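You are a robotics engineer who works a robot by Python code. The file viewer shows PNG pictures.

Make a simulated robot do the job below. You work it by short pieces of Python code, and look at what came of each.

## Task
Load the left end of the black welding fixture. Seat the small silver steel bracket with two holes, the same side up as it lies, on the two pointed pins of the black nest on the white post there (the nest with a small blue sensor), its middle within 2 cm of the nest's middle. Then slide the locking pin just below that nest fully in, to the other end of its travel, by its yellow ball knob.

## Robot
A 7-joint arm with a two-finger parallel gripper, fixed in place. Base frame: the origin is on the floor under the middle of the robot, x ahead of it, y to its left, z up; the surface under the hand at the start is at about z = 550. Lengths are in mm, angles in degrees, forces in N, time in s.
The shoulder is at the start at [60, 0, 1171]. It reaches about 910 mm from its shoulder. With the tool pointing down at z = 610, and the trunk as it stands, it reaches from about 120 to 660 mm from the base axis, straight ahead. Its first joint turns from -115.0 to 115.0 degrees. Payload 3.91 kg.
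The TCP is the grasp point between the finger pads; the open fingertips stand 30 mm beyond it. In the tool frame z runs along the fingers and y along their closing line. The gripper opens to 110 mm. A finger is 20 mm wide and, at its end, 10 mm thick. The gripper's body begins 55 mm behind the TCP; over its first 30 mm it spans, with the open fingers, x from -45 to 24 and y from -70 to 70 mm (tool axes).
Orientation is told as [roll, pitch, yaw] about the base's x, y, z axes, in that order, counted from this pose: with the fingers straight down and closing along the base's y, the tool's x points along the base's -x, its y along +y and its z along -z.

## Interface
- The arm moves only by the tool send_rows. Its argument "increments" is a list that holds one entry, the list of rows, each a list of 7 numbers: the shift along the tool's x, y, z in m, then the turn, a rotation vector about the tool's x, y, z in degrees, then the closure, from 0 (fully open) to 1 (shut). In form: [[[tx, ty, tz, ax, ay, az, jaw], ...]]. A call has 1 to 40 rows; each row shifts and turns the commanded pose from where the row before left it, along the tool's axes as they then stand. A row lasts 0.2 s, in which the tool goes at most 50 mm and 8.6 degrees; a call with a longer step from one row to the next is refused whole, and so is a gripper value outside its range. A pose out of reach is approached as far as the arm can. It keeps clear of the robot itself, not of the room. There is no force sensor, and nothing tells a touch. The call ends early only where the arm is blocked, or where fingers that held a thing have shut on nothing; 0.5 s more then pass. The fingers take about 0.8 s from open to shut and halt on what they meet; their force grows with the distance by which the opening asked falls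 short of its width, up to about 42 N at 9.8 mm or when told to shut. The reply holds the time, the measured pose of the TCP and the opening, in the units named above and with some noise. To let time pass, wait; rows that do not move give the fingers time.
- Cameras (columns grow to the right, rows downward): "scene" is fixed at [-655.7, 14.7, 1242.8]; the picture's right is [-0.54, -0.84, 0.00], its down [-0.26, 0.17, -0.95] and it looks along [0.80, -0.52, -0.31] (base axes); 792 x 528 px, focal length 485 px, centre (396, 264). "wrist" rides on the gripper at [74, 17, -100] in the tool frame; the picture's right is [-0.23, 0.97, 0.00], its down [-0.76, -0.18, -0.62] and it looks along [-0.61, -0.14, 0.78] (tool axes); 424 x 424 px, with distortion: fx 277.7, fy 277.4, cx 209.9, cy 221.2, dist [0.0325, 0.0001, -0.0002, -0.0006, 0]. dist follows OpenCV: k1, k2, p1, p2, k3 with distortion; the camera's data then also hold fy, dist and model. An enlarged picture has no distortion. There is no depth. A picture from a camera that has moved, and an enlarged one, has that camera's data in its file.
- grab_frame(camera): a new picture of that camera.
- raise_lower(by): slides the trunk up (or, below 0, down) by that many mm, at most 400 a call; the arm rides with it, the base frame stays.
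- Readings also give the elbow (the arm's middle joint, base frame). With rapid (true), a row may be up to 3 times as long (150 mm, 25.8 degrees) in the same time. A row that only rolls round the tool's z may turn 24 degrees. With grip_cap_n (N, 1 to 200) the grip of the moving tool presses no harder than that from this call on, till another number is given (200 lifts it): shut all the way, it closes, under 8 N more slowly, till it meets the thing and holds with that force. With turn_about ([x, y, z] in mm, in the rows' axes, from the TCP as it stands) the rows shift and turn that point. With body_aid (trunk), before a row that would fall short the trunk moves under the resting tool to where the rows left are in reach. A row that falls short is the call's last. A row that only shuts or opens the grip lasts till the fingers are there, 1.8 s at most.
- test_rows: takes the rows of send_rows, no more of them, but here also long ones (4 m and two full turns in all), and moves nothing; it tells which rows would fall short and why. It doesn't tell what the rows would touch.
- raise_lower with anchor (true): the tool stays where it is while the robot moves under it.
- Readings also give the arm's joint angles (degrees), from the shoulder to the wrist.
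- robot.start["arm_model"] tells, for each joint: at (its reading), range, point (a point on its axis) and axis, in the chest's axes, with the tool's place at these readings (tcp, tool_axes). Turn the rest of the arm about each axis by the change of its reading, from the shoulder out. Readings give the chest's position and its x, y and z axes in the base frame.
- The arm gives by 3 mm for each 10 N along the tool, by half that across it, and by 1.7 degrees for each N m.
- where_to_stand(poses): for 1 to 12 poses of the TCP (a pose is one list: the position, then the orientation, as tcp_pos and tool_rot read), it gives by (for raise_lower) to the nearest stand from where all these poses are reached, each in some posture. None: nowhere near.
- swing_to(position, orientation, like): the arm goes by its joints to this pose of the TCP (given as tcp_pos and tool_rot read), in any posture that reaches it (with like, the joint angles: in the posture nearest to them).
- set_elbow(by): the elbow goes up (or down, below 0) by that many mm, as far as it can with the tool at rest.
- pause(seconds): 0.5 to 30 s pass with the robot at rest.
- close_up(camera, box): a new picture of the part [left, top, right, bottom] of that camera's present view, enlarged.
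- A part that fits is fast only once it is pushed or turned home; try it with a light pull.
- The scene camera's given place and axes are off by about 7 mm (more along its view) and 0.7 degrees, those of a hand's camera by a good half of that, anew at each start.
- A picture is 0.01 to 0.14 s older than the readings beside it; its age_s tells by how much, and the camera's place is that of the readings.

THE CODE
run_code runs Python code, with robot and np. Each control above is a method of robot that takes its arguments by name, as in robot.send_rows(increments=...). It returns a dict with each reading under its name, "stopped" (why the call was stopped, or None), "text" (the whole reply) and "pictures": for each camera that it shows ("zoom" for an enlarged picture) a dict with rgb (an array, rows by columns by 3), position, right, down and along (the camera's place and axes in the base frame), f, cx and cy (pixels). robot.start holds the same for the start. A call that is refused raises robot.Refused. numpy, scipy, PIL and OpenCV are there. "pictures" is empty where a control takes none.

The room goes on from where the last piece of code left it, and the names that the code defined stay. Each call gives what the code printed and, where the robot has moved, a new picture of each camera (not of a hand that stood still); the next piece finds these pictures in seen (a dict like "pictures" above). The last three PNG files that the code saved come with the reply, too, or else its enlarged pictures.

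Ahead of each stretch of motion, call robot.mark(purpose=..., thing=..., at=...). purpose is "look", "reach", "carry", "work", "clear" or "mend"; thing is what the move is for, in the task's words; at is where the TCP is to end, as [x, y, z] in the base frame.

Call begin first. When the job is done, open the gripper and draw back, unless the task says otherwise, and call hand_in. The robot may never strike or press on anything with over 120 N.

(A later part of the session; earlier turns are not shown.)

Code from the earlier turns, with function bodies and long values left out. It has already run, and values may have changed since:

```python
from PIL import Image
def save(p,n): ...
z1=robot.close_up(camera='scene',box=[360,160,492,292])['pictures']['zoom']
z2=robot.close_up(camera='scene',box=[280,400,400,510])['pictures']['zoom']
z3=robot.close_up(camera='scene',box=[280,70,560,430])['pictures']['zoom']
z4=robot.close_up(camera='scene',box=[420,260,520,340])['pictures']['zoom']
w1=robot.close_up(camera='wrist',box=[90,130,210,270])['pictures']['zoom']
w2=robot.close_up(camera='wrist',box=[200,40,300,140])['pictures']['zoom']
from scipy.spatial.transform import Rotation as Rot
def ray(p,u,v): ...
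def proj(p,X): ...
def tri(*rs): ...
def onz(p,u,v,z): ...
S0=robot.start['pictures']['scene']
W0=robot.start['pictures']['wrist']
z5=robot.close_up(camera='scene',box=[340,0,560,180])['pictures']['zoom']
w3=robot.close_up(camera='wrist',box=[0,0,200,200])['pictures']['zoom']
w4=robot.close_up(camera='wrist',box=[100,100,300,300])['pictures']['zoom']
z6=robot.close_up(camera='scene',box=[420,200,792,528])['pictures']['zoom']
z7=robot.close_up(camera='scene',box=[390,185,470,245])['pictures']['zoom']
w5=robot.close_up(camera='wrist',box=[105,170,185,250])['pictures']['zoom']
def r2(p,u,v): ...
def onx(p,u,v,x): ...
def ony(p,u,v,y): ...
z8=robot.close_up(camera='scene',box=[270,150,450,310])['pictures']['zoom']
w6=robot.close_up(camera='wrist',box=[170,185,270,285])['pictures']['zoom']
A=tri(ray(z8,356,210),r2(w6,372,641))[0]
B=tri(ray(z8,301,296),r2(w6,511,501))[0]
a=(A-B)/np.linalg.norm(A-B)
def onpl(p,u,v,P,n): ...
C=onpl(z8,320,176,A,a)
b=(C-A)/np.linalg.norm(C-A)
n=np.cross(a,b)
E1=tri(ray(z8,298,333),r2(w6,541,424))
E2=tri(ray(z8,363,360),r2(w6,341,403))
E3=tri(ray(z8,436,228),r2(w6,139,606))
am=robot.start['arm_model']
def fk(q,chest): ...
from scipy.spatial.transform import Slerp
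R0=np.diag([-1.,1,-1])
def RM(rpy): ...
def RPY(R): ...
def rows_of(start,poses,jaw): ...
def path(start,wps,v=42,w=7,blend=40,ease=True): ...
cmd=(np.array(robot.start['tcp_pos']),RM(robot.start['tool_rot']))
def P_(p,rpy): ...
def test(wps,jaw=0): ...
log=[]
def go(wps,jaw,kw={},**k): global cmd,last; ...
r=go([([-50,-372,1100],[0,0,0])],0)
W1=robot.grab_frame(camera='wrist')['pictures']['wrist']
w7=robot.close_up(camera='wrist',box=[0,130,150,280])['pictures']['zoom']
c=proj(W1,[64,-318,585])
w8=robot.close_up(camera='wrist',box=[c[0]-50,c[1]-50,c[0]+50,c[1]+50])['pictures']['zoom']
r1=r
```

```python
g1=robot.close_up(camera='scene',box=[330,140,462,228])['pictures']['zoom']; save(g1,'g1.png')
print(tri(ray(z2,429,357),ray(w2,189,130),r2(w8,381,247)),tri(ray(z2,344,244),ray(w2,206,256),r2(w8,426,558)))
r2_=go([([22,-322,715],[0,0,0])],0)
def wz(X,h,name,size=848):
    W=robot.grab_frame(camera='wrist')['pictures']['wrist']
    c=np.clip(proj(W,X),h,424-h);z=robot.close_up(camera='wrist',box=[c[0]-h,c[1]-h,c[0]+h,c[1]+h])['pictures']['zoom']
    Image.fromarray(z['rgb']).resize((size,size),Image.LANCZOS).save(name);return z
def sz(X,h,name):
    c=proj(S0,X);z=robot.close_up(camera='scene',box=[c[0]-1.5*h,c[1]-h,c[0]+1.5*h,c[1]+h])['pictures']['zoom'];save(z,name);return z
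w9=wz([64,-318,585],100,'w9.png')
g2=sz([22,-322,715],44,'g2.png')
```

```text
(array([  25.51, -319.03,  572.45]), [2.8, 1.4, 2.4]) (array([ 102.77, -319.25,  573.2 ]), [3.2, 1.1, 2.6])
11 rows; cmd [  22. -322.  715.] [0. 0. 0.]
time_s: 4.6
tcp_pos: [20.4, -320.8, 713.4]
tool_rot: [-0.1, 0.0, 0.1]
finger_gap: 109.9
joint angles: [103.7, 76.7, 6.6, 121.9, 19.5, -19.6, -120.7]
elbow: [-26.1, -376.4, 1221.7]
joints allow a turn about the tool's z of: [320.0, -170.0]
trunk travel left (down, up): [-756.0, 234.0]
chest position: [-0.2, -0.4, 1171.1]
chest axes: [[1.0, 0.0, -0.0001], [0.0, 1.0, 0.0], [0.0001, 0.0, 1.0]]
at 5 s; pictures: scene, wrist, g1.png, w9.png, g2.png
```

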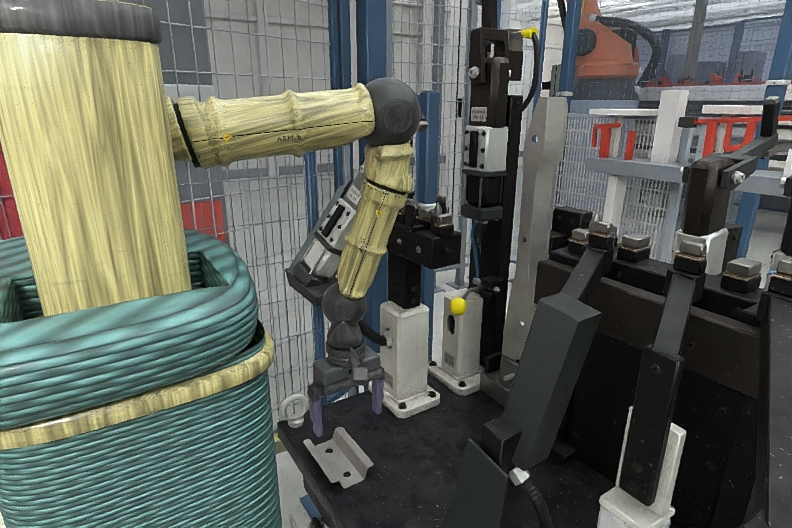

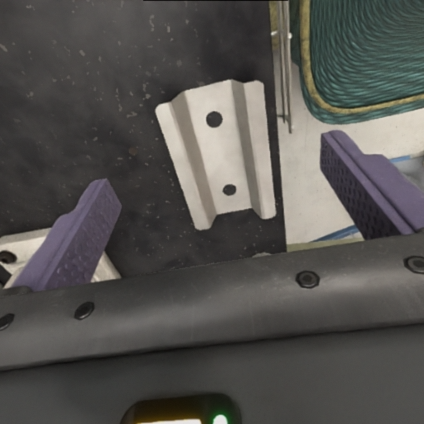

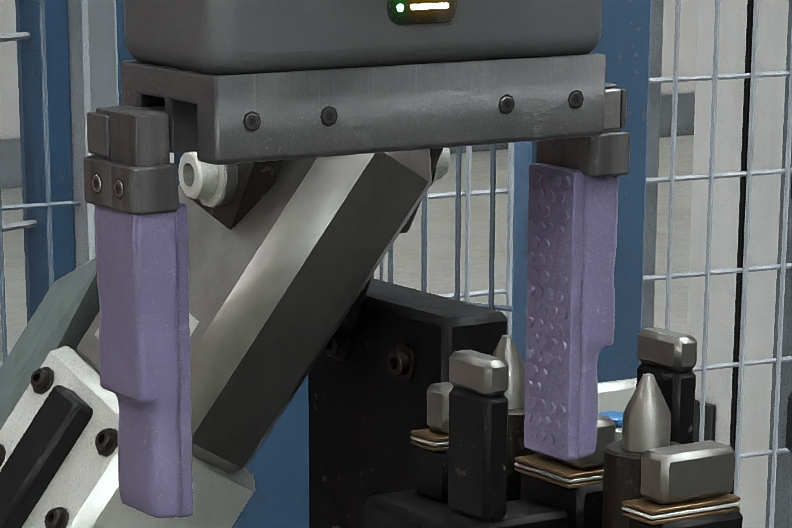

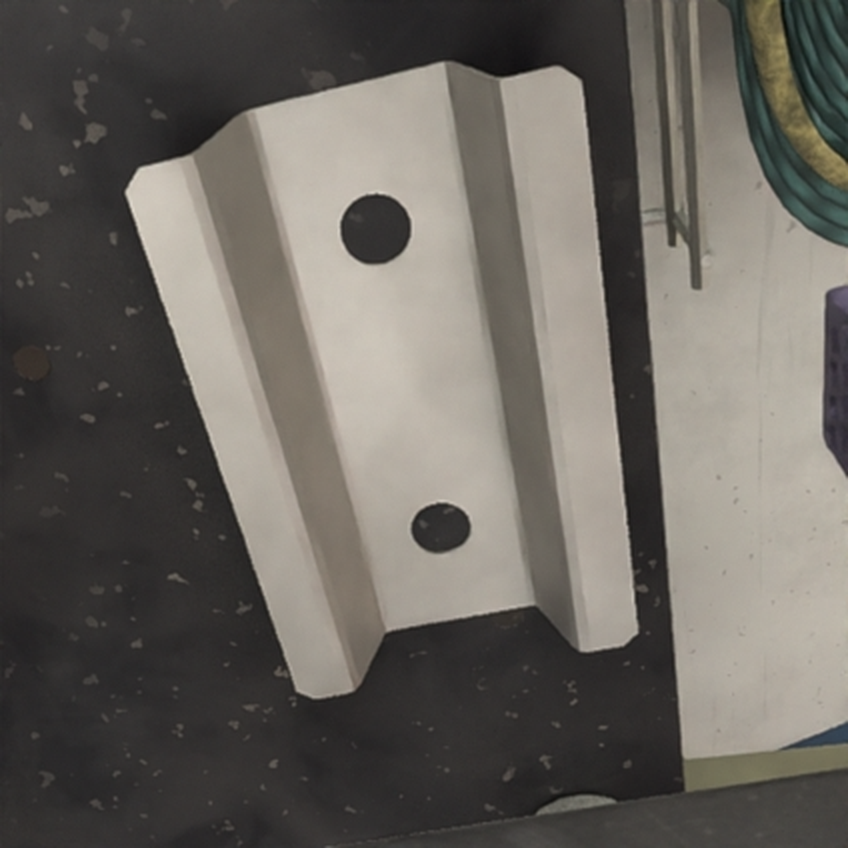

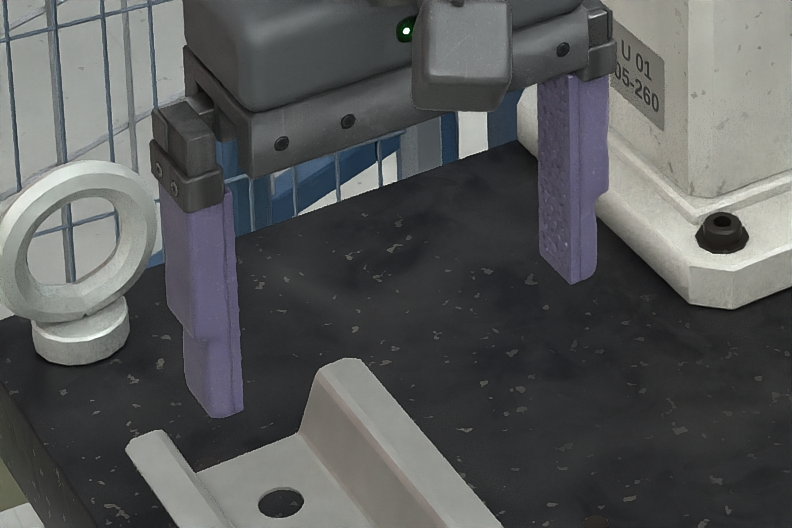

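```python
from scipy.optimize import least_squares
fl=robot.close_up(camera='wrist',box=[70,160,140,230])['pictures']['zoom']
fr=robot.close_up(camera='wrist',box=[300,115,370,185])['pictures']['zoom']
Image.fromarray(np.hstack([fl['rgb'],fr['rgb']])).save('f.png')
W2=robot.grab_frame(camera='wrist')['pictures']['wrist']
def tp(r): return (np.array(r['tcp_pos']),RM(r['tool_rot']))
T0,T1,T2=tp(robot.start),tp(r1),tp(r2_)
for X in ([10,-55,30],[-10,-55,30],[10,55,30],[-10,55,30]):
    print(X,proj(fl if X[1]<0 else fr,T2[0]+T2[1]@X),proj(g1,T1[0]+T1[1]@X),proj(g2,T2[0]+T2[1]@X),proj(z5,T0[0]+T0[1]@X))
for T,W in((T0,W0),(T1,W1),(T2,W2),(T2,w9)): print(T[1].T@(W['position']-T[0]),(T[1].T@W['along'])*100)
print(tri(ray(w2,189,130),r2(w8,381,247),r2(w9,376,229)),tri(ray(w2,206,256),r2(w8,426,558),r2(w9,441,528)))
print(tri(ray(z2,429,357),r2(w9,376,229)),tri(ray(z2,344,244),r2(w9,441,528)))
```

```text
[10, -55, 30] [236.63 144.4 ] [565.64 489.7 ] [569.73 312.86] [393.27 227.69]
[-10, -55, 30] [329.65 319.28] [521.1  475.24] [537.26 280.31] [367.62 229.47]
[10, 55, 30] [119.97 139.06] [196.87 547.67] [246.81 440.04] [198.91 221.03]
[-10, 55, 30] [118.17 355.63] [156.98 530.78] [218.13 403.01] [175.79 223.13]
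[ 73.47  16.06 -99.23] [-60.61 -13.9   78.32]
[  74.07   16.55 -101.43] [-60.75 -14.22  78.14]
[  73.37   15.25 -100.43] [-60.63 -14.09  78.26]
[  73.37   15.25 -100.43] [-60.63 -14.09  78.26]
(array([  23.38, -320.25,  579.63]), [1.1, 1.5, 0.9]) (array([ 104.4 , -320.29,  564.54]), [1.6, 1.2, 0.7])
(array([  27.49, -318.7 ,  571.42]), [1.6, 1.6]) (array([  99.99, -317.9 ,  574.99]), [3.2, 3.2])
at 5 s; pictures: f.png
```

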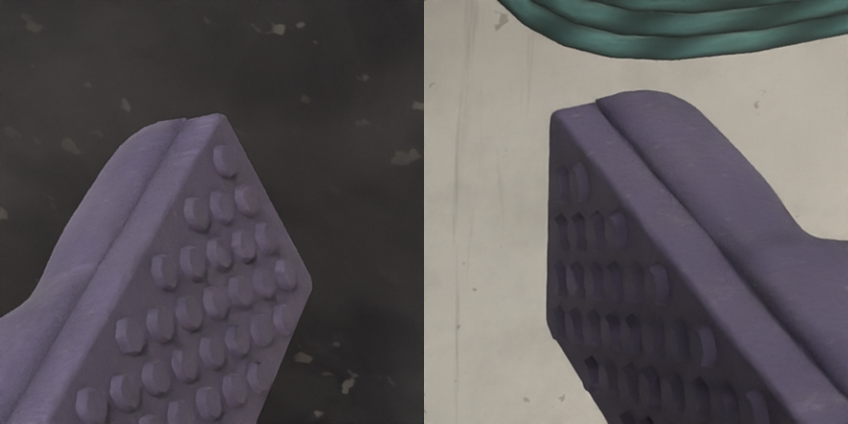

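```python
def nrm(p,u,v,s=1):
    u=(u+.5)/s-.5;v=(v+.5)/s-.5
    o,d=ray(p,u,v);B=np.array([p['right'],p['down'],p['along']]).T;c=np.linalg.solve(B,d);return c[:2]/c[2]
def CR(p): return Rot.from_matrix(np.array([p['right'],p['down'],p['along']]).T).as_matrix()
Ts={0:T0,1:T1,2:T2}
Mp=np.array([74,16.6,-100.]);MR=Rot.from_matrix([T[1].T@CR(W) for T,W in((T0,W0),(T1,W1),(T2,W2))]).mean().as_matrix()
Sp=np.array(S0['position']);SR=CR(S0)
obs=[] # (name, cam, stop, xy, sigma)
def O(name,cam,stop,p,u,v,s=1,px=1.5): obs.append((name,cam,stop,nrm(p,u,v,s),px/p['f']))
for nme,a,b,c,d in [('h1',(429,357),(189,130),(381,247),(376,229)),('h2',(344,244),(206,256),(426,558),(441,528)),
  ('c1',(416,425),(216,70),(448,96),(445,62)),('c3',(360,188),(182,306),(367,681),(386,631)),('spot',(595,261),(62,184),(58,380),(31,362)),
  ('f1',(557,305),(115,108),(187,201),(125,191)),('f2',(220,201),(280,291),(615,651),(638,633))]:
    O(nme,'s',0,z2,*a);O(nme,'w',0,w2,*b,px=1);O(nme,'w',1,w8,*c,2,px=1);O(nme,'w',2,w9,*d,2,px=.8)
for nme,a,b in [('p1',(466,154),(254,390)),('p2',(257,97),(452,771)),('sens',(411,213),(293,517)),('rp',(218,125),(590,556)),('mid',(355,211),(385,510)),('np',(525,261),(228,196))]:
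    O(nme,'s',0,z7,*a,px=3);O(nme,'w',0,w5,*b,2,px=1.5)
O('nb','s',0,z1,369,359);O('nb','w',0,w5,610,88,2);O('nb','w',1,w7,649,692,2)
O('b2','s',0,z3,458,460);O('b2','w',0,w4,127,155,2);O('b2','w',1,w7,552,191,2)
O('b1','s',0,z3,414,474);O('b1','w',0,w4,245,135,2);O('b1','w',1,w7,746,160,2)
O('ball','s',0,z4,318,307);O('ball','w',0,w1,133,82,px=2);O('ball','w',1,w7,420,410,2,px=3)
O('ltip','s',0,z4,594,206);O('ltip','w',0,w3,302,737,2);O('ltip','w',1,w7,52,533,2,px=2)
known={'tA':[10,-55,30],'tB':[-10,-55,30],'tC':[10,55,30],'tD':[-10,55,30]}
O('tA','w',2,fl,221,111,px=4);O('tB','w',2,fl,314,288,px=4);O('tC','w',2,fr,551-424,109,px=4);O('tD','w',2,fr,546-424,326,px=4)
O('tA','s',1,g1,570,461,px=3);O('tB','s',1,g1,524,449,px=3);O('tC','s',1,g1,193,517,px=3)
O('tA','s',2,g2,572,284,px=3);O('tB','s',2,g2,539,253,px=3);O('tC','s',2,g2,244,411,px=3)
O('tC','s',0,z5,198,208,px=2);O('tB','s',0,z5,371,217,px=2)
for nme,a,b,c in [('t1',(5,321),(576,99),(563,49)),('t2',(84,310),(507,104),None),('t3',(307,279),(329,116),(348,121)),('t4',(415,264),(252,121),(282,143))]:
    O(nme,'w',2,W2,*a,px=2);O(nme,'s',1,g1,*b)
    if c:O(nme,'s',2,g2,*c)
def rv(x): return Rot.from_rotvec(np.radians(x)).as_matrix()
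def cams(x,cam,stop):
    i=list(Ts).index(stop);e=x[12+6*i:18+6*i];T=(Ts[stop][0]+e[:3],rv(e[3:])@Ts[stop][1])
    if cam=='s': return Sp+x[:3],rv(x[3:6])@SR,T
    return T[0]+T[1]@(Mp+x[6:9]),T[1]@rv(x[9:12])@MR,T
def BA(show=True):
    global bx,pts
    names=sorted({o[0] for o in obs});n0=12+6*len(Ts);x0=np.zeros(n0)
    init=[]
    for n in names:
        rs=[]
        for o in obs:
            if o[0]==n:
                c,R,T=cams(x0,o[1],o[2]);d=R@np.r_[o[3],1];d/=np.linalg.norm(d)
                rs.append((T[1].T@(c-T[0]),T[1].T@d) if n[0]=='t' else (c,d))
        init.append(known[n] if n in known else tri(*rs)[0])
    def res(x):
        P=dict(zip(names,x[n0:].reshape(-1,3)));out=[];cc={}
        for n,cam,st,xy,sg in obs:
            if (cam,st) not in cc: cc[cam,st]=cams(x,cam,st)
            c,R,T=cc[cam,st];X=T[0]+T[1]@P[n] if n[0]=='t' else P[n]
            d=R.T@(X-c);out+=list((d[:2]/d[2]-xy)/sg)
        for n in known: out+=list((P[n]-known[n])/.6)
        out+=list(x[:12]/np.repeat([6,.5,3,.3],3));out+=list(x[12:n0]/np.tile(np.repeat([.4,.08],3),len(Ts)))
        return np.array(out)
    s=least_squares(res,np.r_[x0,np.ravel(init)],loss='soft_l1');bx=s.x;pts=dict(zip(names,bx[n0:].reshape(-1,3)))
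    if show:
        print(bx[:n0].reshape(-1,6));print({k:v for k,v in pts.items()})
        e=np.linalg.norm(s.fun[:2*len(obs)].reshape(-1,2),axis=1);print('rms',np.sqrt((e**2).mean()),[(o[:3],round(k,1)) for o,k in zip(obs,e) if k>2])
BA()
```

```text
[[-1.76  1.31 -3.49  0.07  0.25  0.01]
 [-1.77 -0.97 -1.68  0.18 -0.42 -0.11]
 [-0.06 -0.03 -0.34 -0.03  0.01  0.02]
 [ 0.18  0.03  0.41  0.01 -0.02 -0.02]
 [-0.1  -0.01 -0.02  0.01 -0.01 -0.  ]]
{'b1': array([ 137.19, -605.32,  577.7 ]), 'b2': array([ 132.64, -694.73,  575.72]), 'ball': array([  97.26, -638.61,  809.93]), 'c1': array([   7.11, -300.5 ,  551.55]), 'c3': array([ 146.97, -343.16,  551.48]), 'f1': array([  10.27, -366.6 ,  575.63]), 'f2': array([ 144.17, -277.07,  575.14]), 'h1': array([  36.88, -321.6 ,  551.52]), 'h2': array([ 116.92, -321.81,  551.41]), 'ltip': array([ 112.75, -780.54,  810.6 ]), 'mid': array([ 119.86, -559.31, 1034.38]), 'nb': array([  91.14, -521.22,  961.51]), 'np': array([  58.2 , -559.82, 1034.27]), 'p1': array([  80.17, -560.17, 1054.18]), 'p2': array([ 160.09, -559.54, 1054.46]), 'rp': array([ 118.57, -520.14, 1058.55]), 'sens': array([ 119.52, -575.58, 1032.1 ]), 'spot': array([  49.77, -408.81,  550.1 ]), 't1': array([ 23.69, -45.99, -64.13]), 't2': array([ 23.64, -25.43, -64.22]), 't3': array([ 23.29,  24.9 , -64.36]), 't4': array([ 23.  ,  45.37, -64.29]), 'tA': array([ 10.21, -55.71,  29.98]), 'tB': array([ -9.88, -55.82,  30.21]), 'tC': array([ 9.75, 55.9 , 30.02]), 'tD': array([-10.05,  55.75,  29.82])}
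rms 0.7043225411577643 [(('nb', 's', 0), np.float64(4.2))]
at 5 s; pictures: none, as the robot has not moved
```

```python
robot.mark(purpose='reach',thing='small silver steel bracket',at=[51,-322,588])
r=go([([51.5,-322.3,635],[0,0,0]),([51.5,-322.3,589],[0,0,0])],0,v=30,blend=20)
r=robot.send_rows(increments=[[[0,0,0,0,0,0,1]]]);print(r['text']);r3=r
w10=wz([77,-322,560],150,'w10.png')
g3=sz([64,-322,585],50,'g3.png')
```

```text
6 rows; cmd [  51.5 -322.3  589. ] [0. 0. 0.]
time_s: 6.4
tcp_pos: [52.4, -320.8, 589.3]
tool_rot: [-0.1, 0.0, 0.1]
finger_gap: 109.9
joint angles: [99.2, 95.1, 7.0, 103.8, 20.6, -20.2, -119.2]
elbow: [0.9, -379.6, 1099.8]
joints allow a turn about the tool's z of: [320.0, -170.0]
trunk travel left (down, up): [-756.0, 234.0]
chest position: [0.2, 0.8, 1170.2]
chest axes: [[1.0, 0.0, -0.0001], [0.0, 1.0, 0.0001], [0.0001, -0.0001, 1.0]]
time_s: 7.4
tcp_pos: [51.7, -320.5, 589.5]
tool_rot: [-0.1, 0.0, 0.1]
finger_gap: 89.3
joint angles: [99.1, 95.0, 7.0, 104.0, 20.6, -20.1, -119.2]
elbow: [2.0, -379.6, 1097.6]
joints allow a turn about the tool's z of: [320.0, -170.0]
trunk travel left (down, up): [-756.0, 234.0]
chest position: [0.2, 0.8, 1170.2]
chest axes: [[1.0, 0.0, -0.0001], [0.0, 1.0, 0.0], [0.0001, 0.0, 1.0]]
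at 7 s; pictures: scene, wrist, w10.png, g3.png
```

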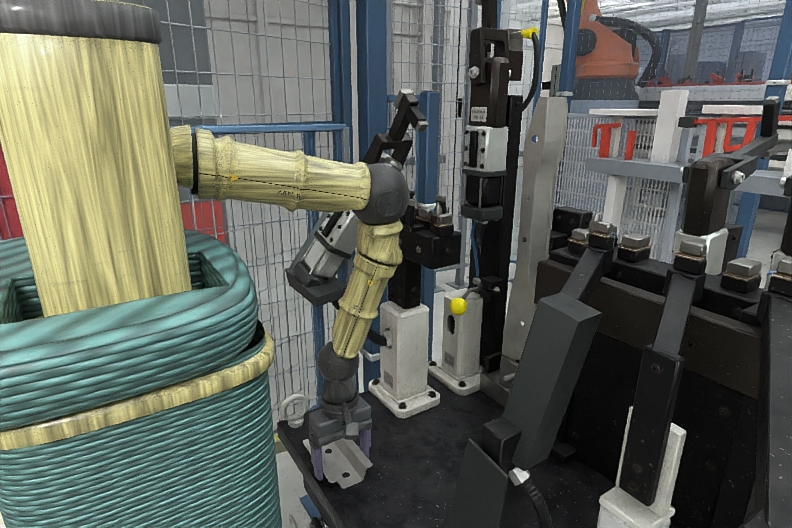

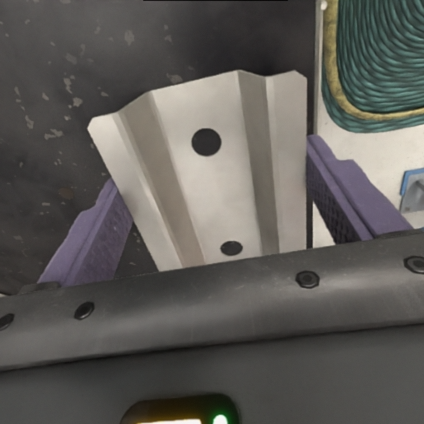

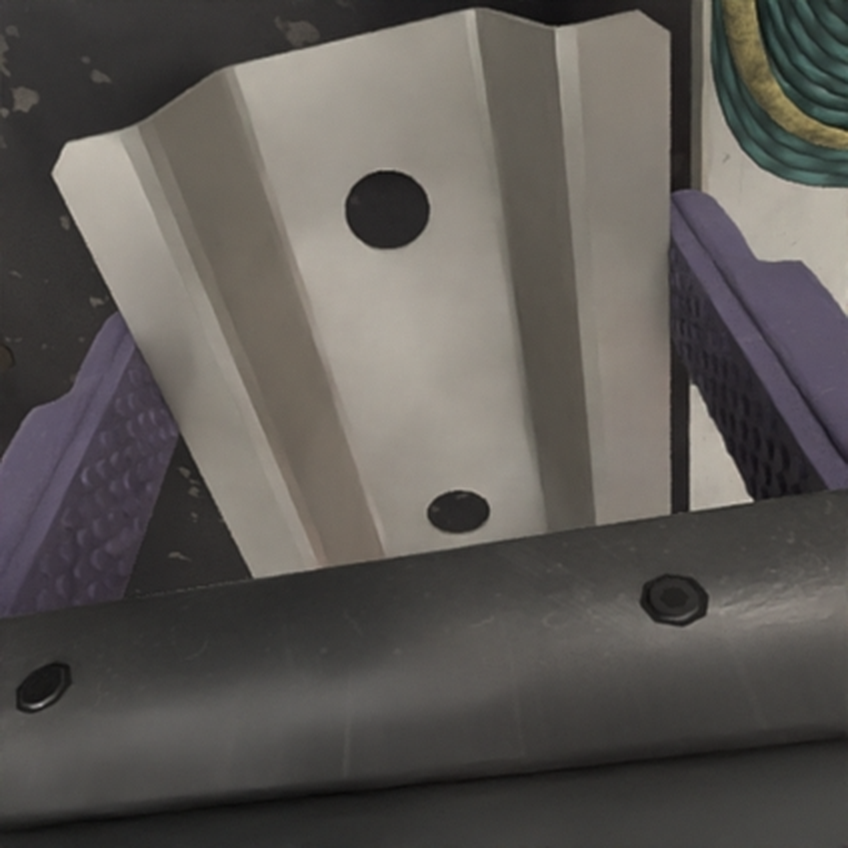

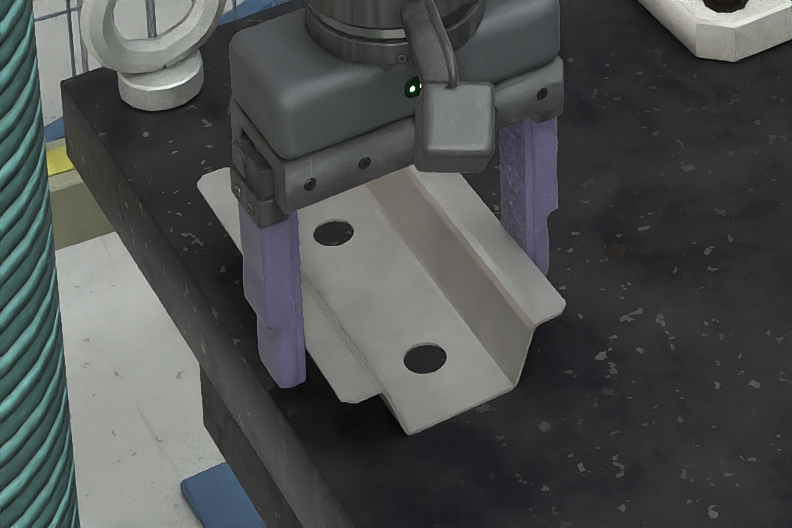

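```python
robot.mark(purpose='carry',thing='small silver steel bracket',at=[94,-560,1074])
r4=go([([52,-324,680],[0,0,0]),([60,-380,1070],[0,0,0]),([68,-425,1125],[0,0,0])],1,v=40,blend=50)
w11=wz([80,-560,1040],70,'w11.png')
g4=sz([94,-450,1090],50,'g4.png')
```

```text
15 rows; cmd [  68. -425. 1125.] [0. 0. 0.]
time_s: 10.8
tcp_pos: [68.2, -426.3, 1126.6]
tool_rot: [0.0, 0.1, 0.1]
finger_gap: 89.3
joint angles: [68.9, 22.6, -25.3, 112.7, 12.7, 47.5, -101.2]
elbow: [110.0, -172.8, 1514.9]
joints allow a turn about the tool's z of: [330.0, -90.0]
trunk travel left (down, up): [-756.0, 234.0]
chest position: [-0.1, 0.4, 1171.2]
chest axes: [[1.0, 0.0, -0.0002], [0.0, 1.0, 0.0002], [0.0002, -0.0002, 1.0]]
at 11 s; pictures: scene, wrist, w11.png, g4.png
```

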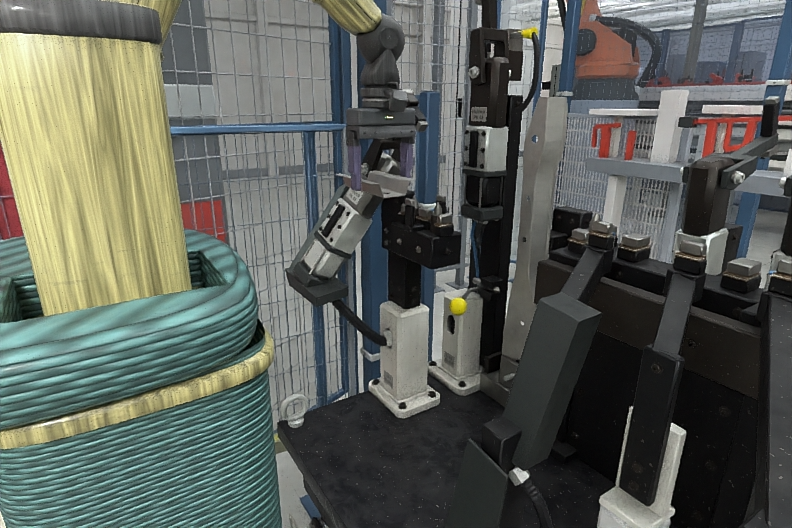

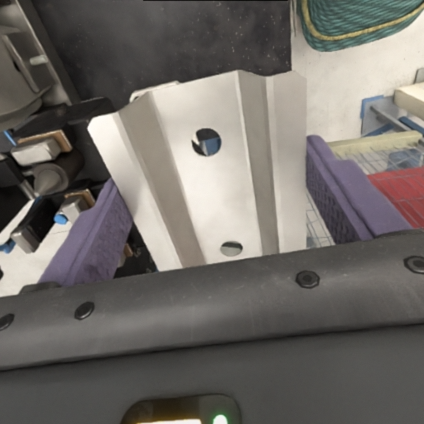

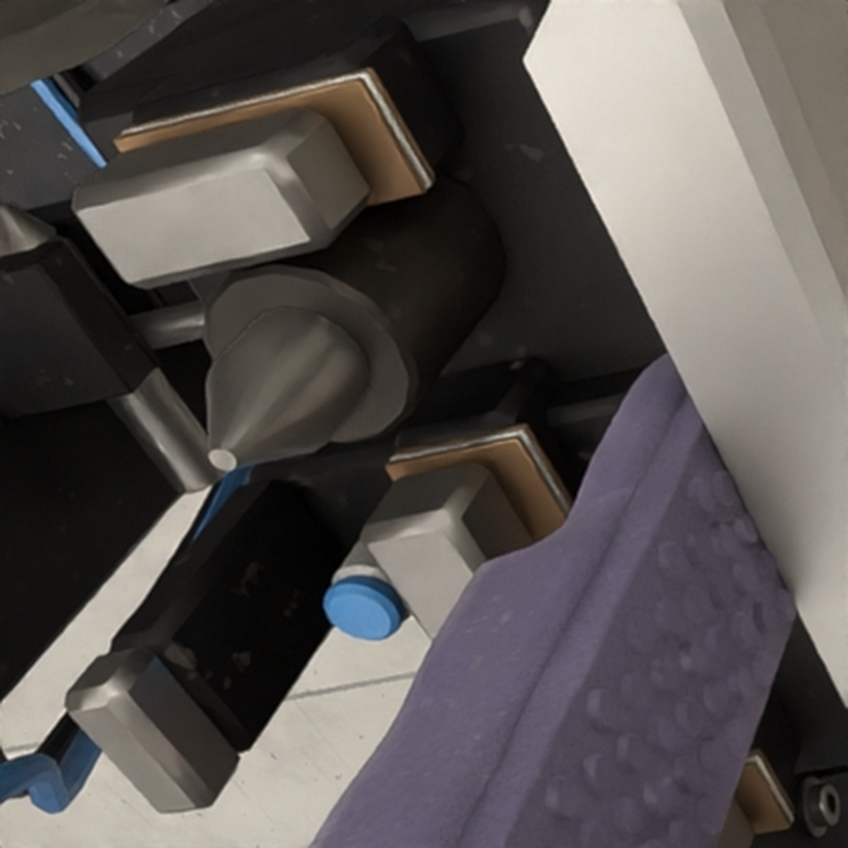

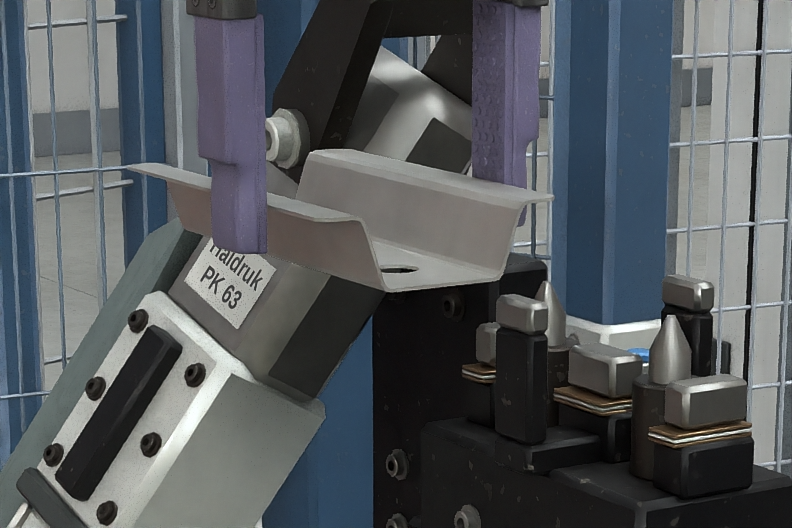

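```python
Ts[3]=tp(r3);Ts[4]=tp(r4)
obs=[o for o in obs if not(o[0]=='nb' and o[1]=='s')]
O('p1','w',4,w11,222,460,2,px=1);O('sens','w',4,w11,362,611,2);O('np','w',4,w11,190,226,2,px=2);O('ltip','w',4,w11,5,208,2,px=2.5)
O('th1','w',3,w10,387,209,2,px=.7);O('th2','w',3,w10,458,511,2,px=.7);O('th1','s',3,g3,425,358);O('th2','s',3,g3,334,232);O('th1','s',4,g4,396,268,px=2.5)
O('t1','s',3,g3,543,93);O('t3','s',3,g3,364,163);O('t4','s',3,g3,310,184)
O('tf1','w',3,w10,52,175,2);O('tf1','s',3,g3,565,302);O('tf1','s',4,g4,553,197)
BA()
def cray(cam,stop,p,u,v,s=1):
    c,R,T=cams(bx,cam,stop);d=R@np.r_[nrm(p,u,v,s),1];return c,d/np.linalg.norm(d)
def cpl(r,ax,val): o,d=r;return o+d*(val-o[ax])/d[ax]
print('plate',cpl(cray('s',0,z7,167,80),1,-525),cpl(cray('s',0,z7,167,80),1,-540),tri(cray('s',0,z7,260,70),cray('w',0,w4,166,705,2)),tri(cray('s',0,z7,167,80),cray('w',0,w4,218,695,2)))
for y in (-520,-525,-530):print(cpl(cray('s',0,z1,420,312),1,y),cpl(cray('s',0,z1,418,438),1,y),cpl(cray('s',0,z1,256,255),1,y))
print('rest ends',cpl(cray('s',0,z7,248,135),1,-520),cpl(cray('s',0,z7,186,120),1,-520))
```

```text
[[-0.25  3.4  -3.24  0.08  0.28 -0.21]
 [-1.93 -0.64 -1.65  0.2  -0.39  0.1 ]
 [-0.14 -0.14 -0.29 -0.01  0.02  0.01]
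 [ 0.05 -0.05  0.32  0.01 -0.02 -0.01]
 [-0.27 -0.35 -0.03  0.    0.   -0.01]
 [ 0.08  0.18  0.04  0.   -0.01 -0.  ]
 [ 0.26  0.37 -0.01 -0.01 -0.01 -0.01]]
{'b1': array([ 135.91, -606.14,  577.56]), 'b2': array([ 131.05, -695.56,  575.52]), 'ball': array([  95.94, -639.39,  809.79]), 'c1': array([   6.93, -300.87,  551.59]), 'c3': array([ 146.59, -344.04,  551.44]), 'f1': array([   9.88, -366.96,  575.6 ]), 'f2': array([ 144.02, -277.95,  575.11]), 'h1': array([  36.61, -322.07,  551.54]), 'h2': array([ 116.6 , -322.59,  551.41]), 'ltip': array([ 111.06, -781.3 ,  810.3 ]), 'mid': array([ 119.  , -560.16, 1034.22]), 'nb': array([  92.29, -522.95,  958.4 ]), 'np': array([  57.12, -560.47, 1034.44]), 'p1': array([  79.3 , -560.9 , 1054.12]), 'p2': array([ 159.24, -560.54, 1054.29]), 'rp': array([ 117.88, -520.98, 1058.39]), 'sens': array([ 118.49, -576.29, 1031.9 ]), 'spot': array([  49.2 , -409.32,  550.07]), 't1': array([ 23.6 , -46.25, -64.02]), 't2': array([ 23.8 , -25.31, -64.25]), 't3': array([ 23.34,  24.99, -64.43]), 't4': array([ 22.92,  45.42, -64.34]), 'tA': array([ 10.35, -55.69,  30.02]), 'tB': array([ -9.76, -55.91,  30.28]), 'tC': array([ 9.62, 55.88, 29.98]), 'tD': array([-10.15,  55.69,  29.75]), 'tf1': array([ 41.08, -44.1 ,  14.74]), 'th1': array([14.98,  0.51, 37.74]), 'th2': array([-64.3 ,  -1.05,  37.65])}
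rms 0.5265892927192573 []
plate [ 144.47 -525.   1064.05] [ 166.57 -540.   1059.2 ] (array([ 219.25, -603.1 , 1047.59]), [0.8, 0.8]) (array([ 219.54, -576.73, 1047.42]), [0.7, 0.7])
[  42.44 -520.    997.22] [  41.45 -520.    934.93] [ 185.13 -520.    995.33]
[  48.93 -525.    994.96] [  47.93 -525.    932.1 ] [ 192.95 -525.    993.06]
[  55.42 -530.    992.71] [  54.41 -530.    929.27] [ 200.76 -530.    990.79]
rest ends [ 105.16 -520.   1058.35] [ 129.38 -520.   1057.79]
at 11 s; pictures: none, as the robot has not moved
```

```python
r5=go([([94.6,-560.3,1122],[0,0,.7]),([94.6,-560.3,1099],[0,0,.7])],1,v=25,blend=15)
w12=wz([100,-560,1055],110,'w12.png')
g5=sz([110,-560,1060],36,'g5.png')
```

```text
8 rows; cmd [  94.6 -560.3 1099. ] [0.  0.  0.7]
time_s: 12.8
tcp_pos: [93.5, -545.7, 1111.7]
tool_rot: [-6.0, -1.7, 4.2]
finger_gap: 89.3
joint angles: [74.6, 37.2, -19.4, 89.9, 18.0, 50.2, -104.8]
elbow: [118.9, -255.7, 1458.9]
joints allow a turn about the tool's z of: [300.0, -110.0]
trunk travel left (down, up): [-756.0, 234.0]
chest position: [-0.8, 7.9, 1170.7]
chest axes: [[1.0, 0.0, 0.0012], [0.0, 1.0, -0.0068], [-0.0012, 0.0068, 1.0]]
at 13 s; pictures: scene, wrist, w12.png, g5.png
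```

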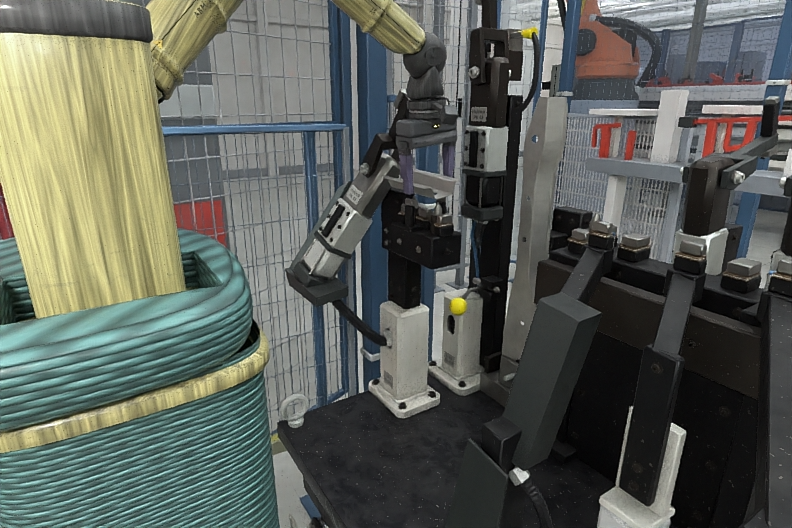

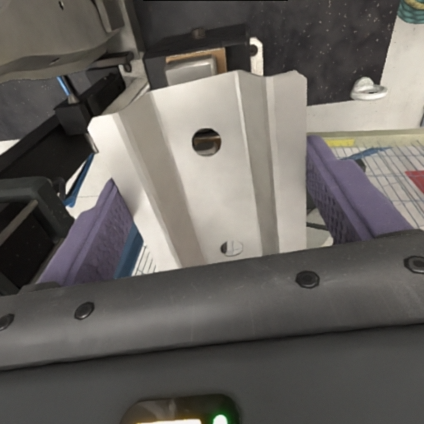

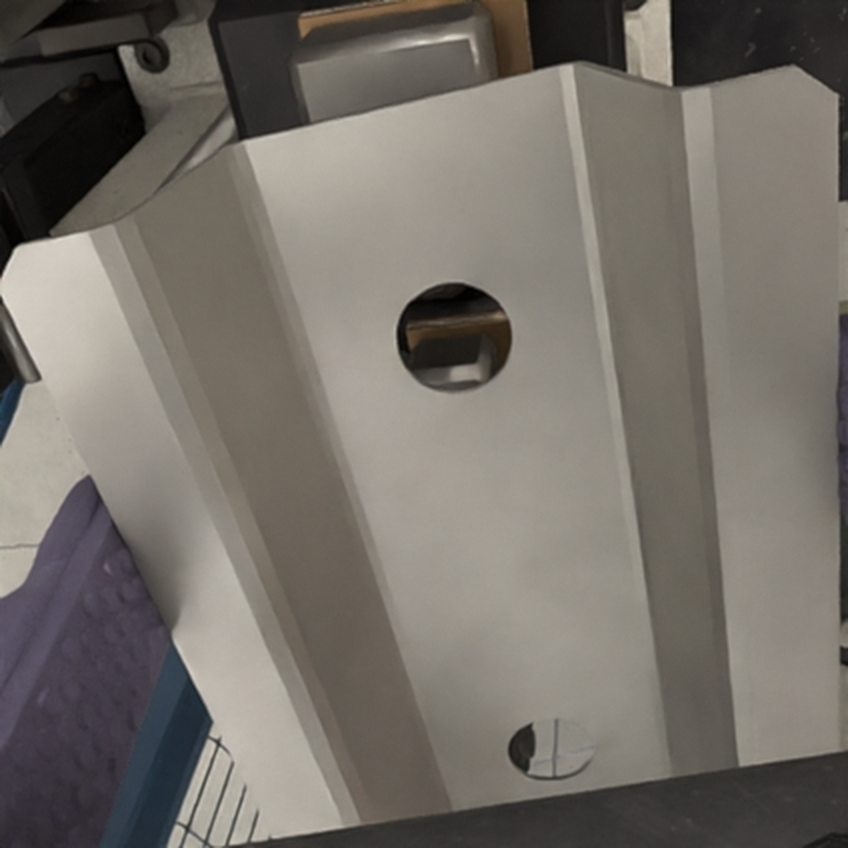

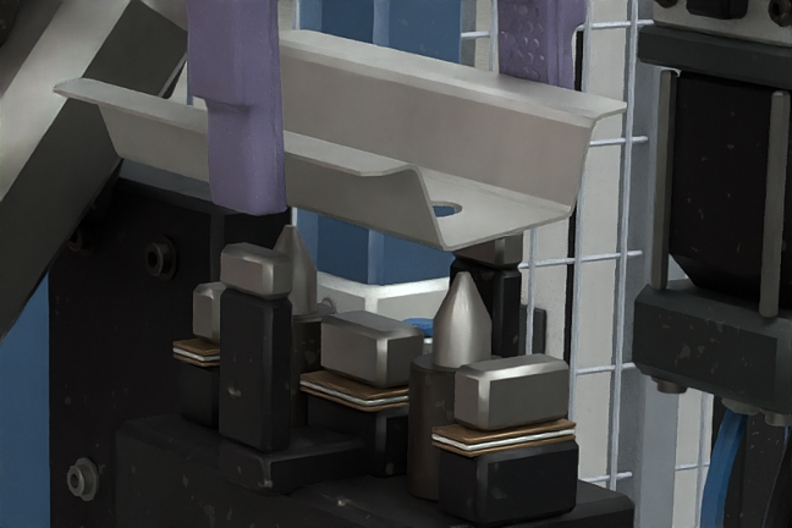

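```python
g6=robot.close_up(camera='scene',box=[360,60,510,160])['pictures']['zoom']; save(g6,'g6.png')
g7=robot.close_up(camera='scene',box=[300,0,600,200])['pictures']['zoom']; save(g7,'g7.png')
print(r5['stopped'])
for a_,b_ in [((356,210),(372,641)),((328,253),(444,569)),((301,296),(511,501)),((298,333),(541,424)),((363,360),(341,403)),((436,228),(139,606))]:
    print(tri(cray('s',0,z8,*a_),cray('w',0,w6,*b_,2)))
for x in (100,120,140,160,200,240):print(cpl(cray('s',0,z5,314,370),0,x),cpl(cray('s',0,z5,270,265),0,x),cpl(cray('s',0,z5,440,400),0,x))
print(fk(r5['joint angles'],np.array(r5['chest position'])))
```

```text
None
(array([ 281.47, -468.74, 1005.21]), [0.1, 0.1])
(array([ 289.65, -451.  ,  976.29]), [0.2, 0.2])
(array([ 297.16, -433.18,  947.26]), [0.1, 0.1])
(array([ 289.41, -423.99,  925.36]), [2.0, 2.0])
(array([ 299.37, -480.48,  892.71]), [0.5, 0.5])
(array([ 275.5 , -527.95,  986.34]), [0.9, 0.9])
[ 100.   -534.31 1196.79] [ 100.   -499.91 1258.9 ] [ 100.   -640.15 1174.73]
[ 120.   -548.92 1195.65] [ 120.   -513.61 1259.42] [ 120.   -657.56 1173.02]
[ 140.   -563.54 1194.52] [ 140.   -527.32 1259.93] [ 140.   -674.98 1171.3 ]
[ 160.   -578.15 1193.39] [ 160.   -541.02 1260.44] [ 160.   -692.39 1169.59]
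[ 200.   -607.38 1191.13] [ 200.   -568.43 1261.46] [ 200.   -727.22 1166.16]
[ 240.   -636.61 1188.86] [ 240.   -595.84 1262.49] [ 240.   -762.05 1162.73]
(array([[  59.1 ,    7.9 , 1070.9 ],
       [  59.1 ,    7.9 , 1170.9 ],
       [  77.81,  -59.96, 1263.75],
       [ 116.98, -248.94, 1459.02],
       [ 111.01, -351.9 , 1432.21],
       [  85.49, -524.19, 1311.76],
       [  88.14, -530.98, 1242.14]]), array([  93.37, -544.16, 1107.88]), array([[-1.  , -0.07,  0.04],
       [-0.07,  0.99, -0.1 ],
       [-0.03, -0.1 , -0.99]]))
at 13 s; pictures: g6.png, g7.png
```

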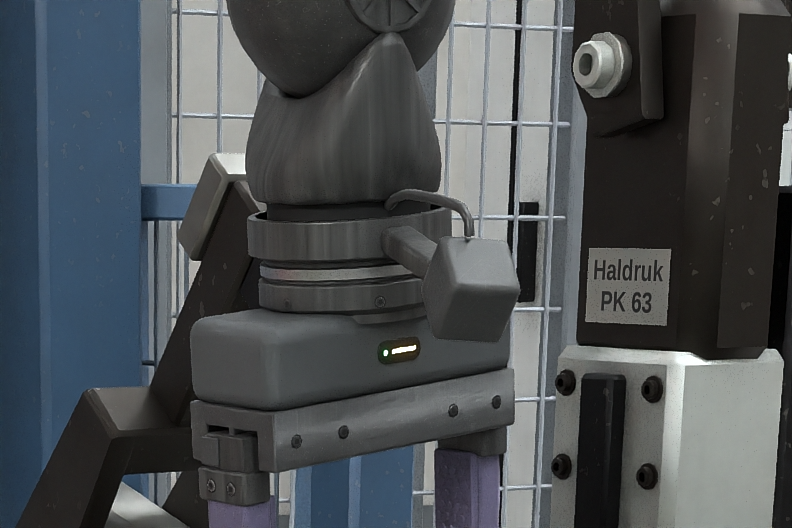

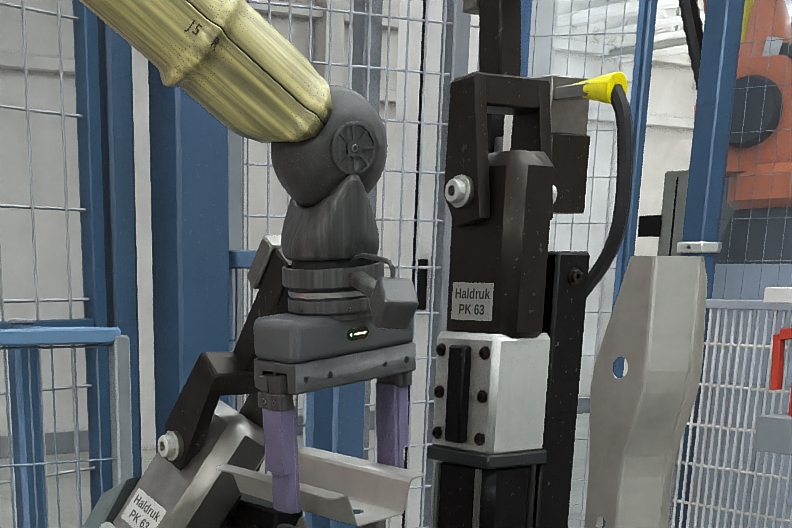

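```python
qm=np.array(r5['joint angles']);ch=np.array([-0.2,-0.3,1171.4])
for rr in (r1,r2_,r3,r4):
    _,p,R=fk(rr['joint angles'],ch);print(p-rr['tcp_pos'],RPY(R))
_,p,R=fk(qm,ch);print('fk undeflected chest',p,RPY(R))
def err(q):
    _,p,R=fk(q,ch);return np.r_[p-cmd[0],5*Rot.from_matrix(R@cmd[1].T).as_rotvec(degrees=True)]
for n in (2,3,4,5,7):
    s=least_squares(lambda d:np.r_[err(qm-np.r_[d,np.zeros(7-n)]),d*.05],np.zeros(n));print(n,s.x,s.fun[:6])
Image.fromarray(z5['rgb'][240:528,100:400]).resize((900,864),Image.LANCZOS).save('a.png')
Image.fromarray(g3['rgb'][0:300,180:630]).resize((900,600),Image.LANCZOS).save('b.png')
g8=robot.close_up(camera='scene',box=[60,0,360,200])['pictures']['zoom']; save(g8,'g8.png')
```

```text
[-0.49 -0.07  1.05] [ 0.06 -0.03 -0.02]
[-1.03 -1.73  1.04] [-0.04  0.01  0.09]
[ 0.03 -0.25  1.81] [ 0.12 -0.06  0.08]
[-0.28  1.36  1.79] [0.12 0.12 0.06]
fk undeflected chest [  93.97 -552.36 1108.58] [-5.71 -1.78  4.14]
2 [-0.65 -1.96] [ -7.5    9.98  -8.89 -18.68  -7.67  13.44]
3 [ 0.59 -2.12  1.46] [ -7.84   9.9   -8.45 -19.03  -3.02  14.11]
4 [ 0.56 -2.16  1.43  0.08] [ -7.83   9.49  -8.56 -19.14  -3.03  14.16]
5 [ 3.95 -2.86  5.77 -0.24 -3.39] [ -2.68   9.29  -9.63 -21.18  -1.86   4.1 ]
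7 [ 0.92 -4.72  1.84  6.96  1.46 -8.03 -5.41] [-0.    0.01 -0.   -0.01 -0.    0.  ]
at 13 s; pictures: a.png, b.png, g8.png
```

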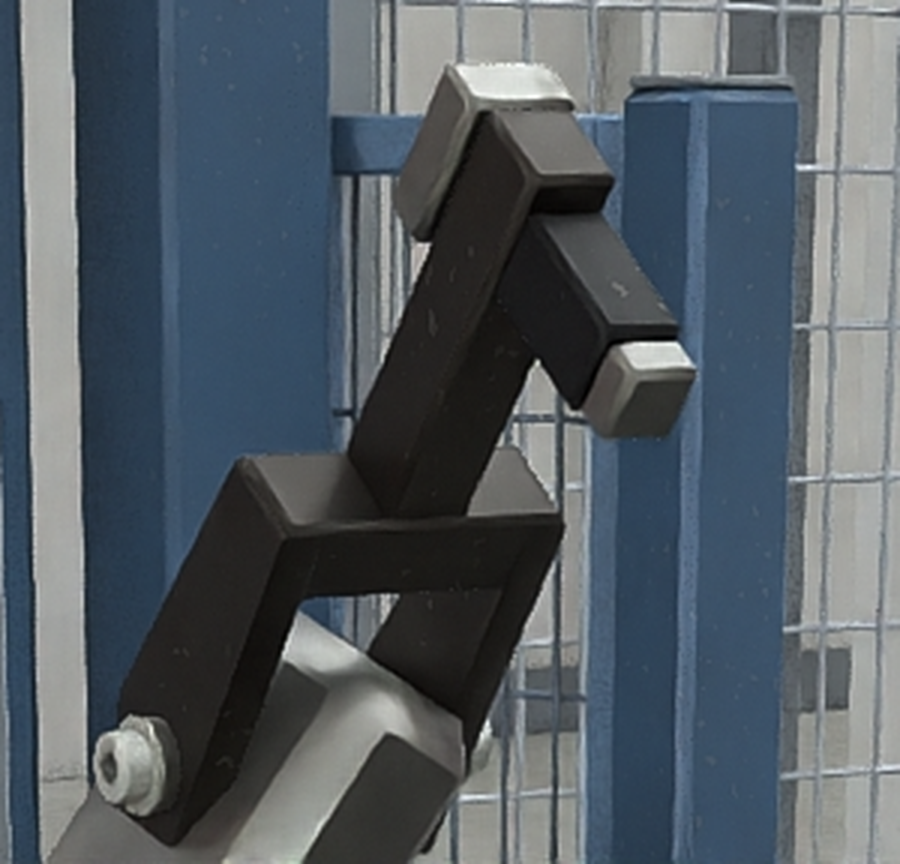

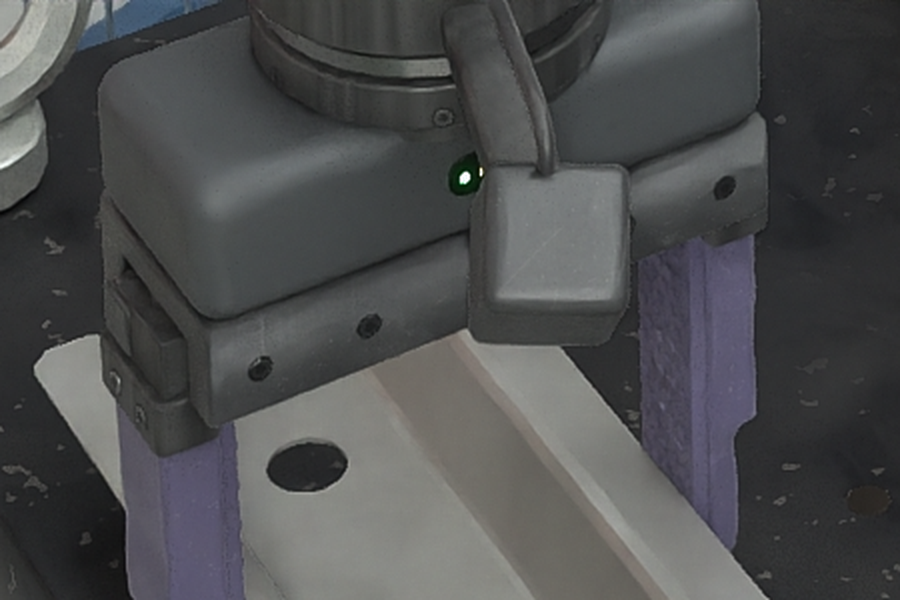

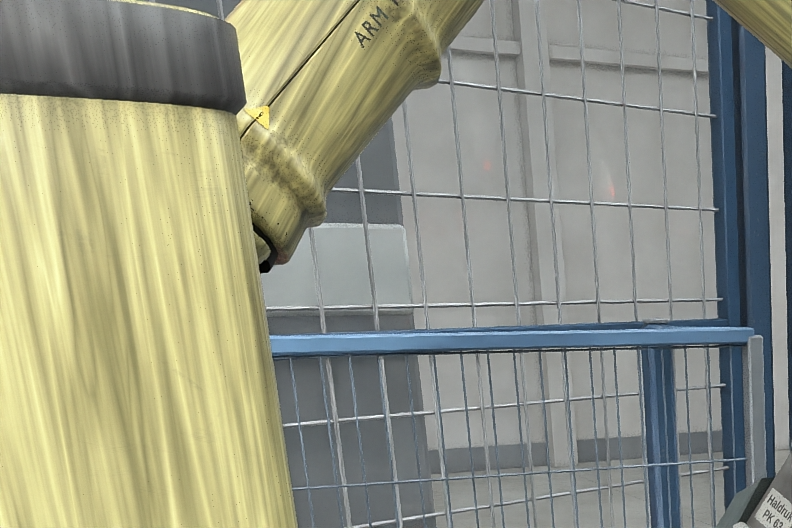

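```python
robot.mark(purpose='mend',thing='small silver steel bracket',at=[86,-528,1114])
r6=go([([93,-531,1114],[0,0,.7]),([86,-528,1114],[0,-10,.7])],1,v=14,w=5,blend=5)
g9=sz([110,-545,1140],75,'g9.png')
for uv in [(320.5,365),(312,385)]: print(cpl(cray('s',0,z5,*uv),1,-560.6))
print('pin dia',70/z7['f']*((pts['p1']-Sp)@S0['along']),'hole',42/w10['f']*((pts['th1']-Mp-bx[6:9])@MR[:,2]))
```

```text
6 rows; cmd [  86. -528. 1114.] [  0.  -10.    0.7]
time_s: 14.5
tcp_pos: [86.3, -527.3, 1112.9]
tool_rot: [0.1, -10.1, 0.4]
finger_gap: 89.3
joint angles: [79.3, 36.1, -17.9, 90.8, 24.5, 57.9, -108.3]
elbow: [95.5, -257.1, 1463.7]
joints allow a turn about the tool's z of: [310.0, -90.0]
trunk travel left (down, up): [-756.0, 234.0]
chest position: [1.1, -0.5, 1170.5]
chest axes: [[1.0, 0.0, -0.0001], [0.0, 1.0, 0.0003], [0.0001, -0.0003, 1.0]]
[ 128.84 -560.6  1198.2 ]
[ 137.93 -560.6  1185.05]
pin dia 15.449706631191 hole 15.47917176434756
at 15 s; pictures: scene, wrist, g9.png
```

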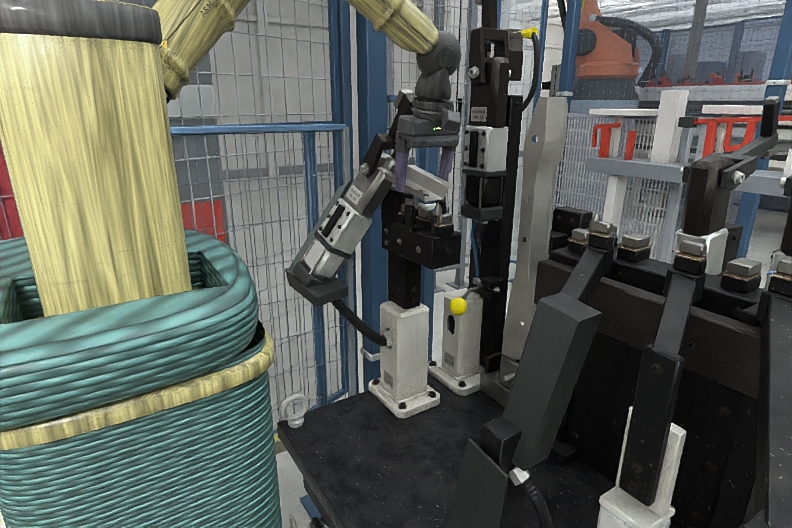

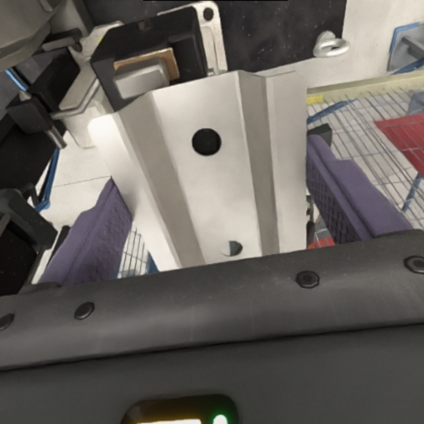

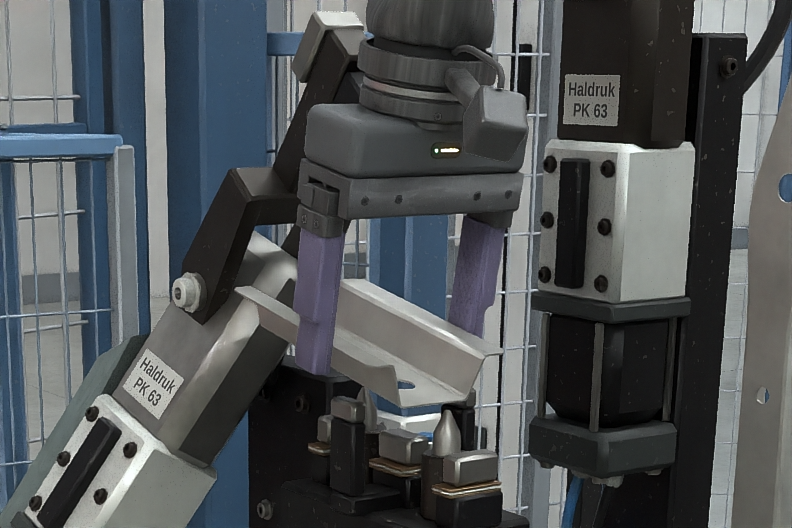

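```python
H1=np.array([15.3,0.2,39.2])
def pose_h(h,pitch,yaw=.7):
    R=RM([0,pitch,yaw]);return (np.array(h,float)-R@H1,R)
for h,pi in (([79.3,-560.9,1058],-9),([79.3,-560.9,1046],-7),([79.3,-560.9,1036.5],-4)):
    p,R=pose_h(h,pi);print(p,'plug',p+R@[-45,-10,-88],'ring',p+R@[-36,0,-122])
robot.mark(purpose='carry',thing='small silver steel bracket',at=[92,-561,1074])
r7=go([pose_h([79.3,-560.9,1058],-9)],1,v=9,w=3)
w13=wz([100,-560,1055],110,'w13.png')
g10=sz([110,-560,1055],36,'g10.png')
```

```text
[  88.28 -560.99 1099.11] plug [ 119.08 -570.61 1193.07] ring [ 104.75 -560.79 1225.24]
[  89.71 -560.97 1086.77] plug [ 123.77 -570.56 1179.6 ] ring [ 110.57 -560.72 1212.25]
[  91.83 -560.95 1076.67] plug [ 130.7  -570.47 1167.6 ] ring [ 119.23 -560.61 1200.89]
6 rows; cmd [  88.28 -560.99 1099.11] [-0.  -9.   0.7]
time_s: 16.2
tcp_pos: [88.8, -560.5, 1097.3]
tool_rot: [0.4, -8.8, 0.4]
finger_gap: 89.3
joint angles: [79.6, 41.7, -17.9, 82.8, 24.0, 60.0, -106.3]
elbow: [99.7, -281.2, 1434.0]
joints allow a turn about the tool's z of: [300.0, -90.0]
trunk travel left (down, up): [-756.0, 234.0]
chest position: [1.0, -0.4, 1170.6]
chest axes: [[1.0, 0.0, 0.0], [0.0, 1.0, 0.0002], [0.0, -0.0002, 1.0]]
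at 16 s; pictures: scene, wrist, w13.png, g10.png
```

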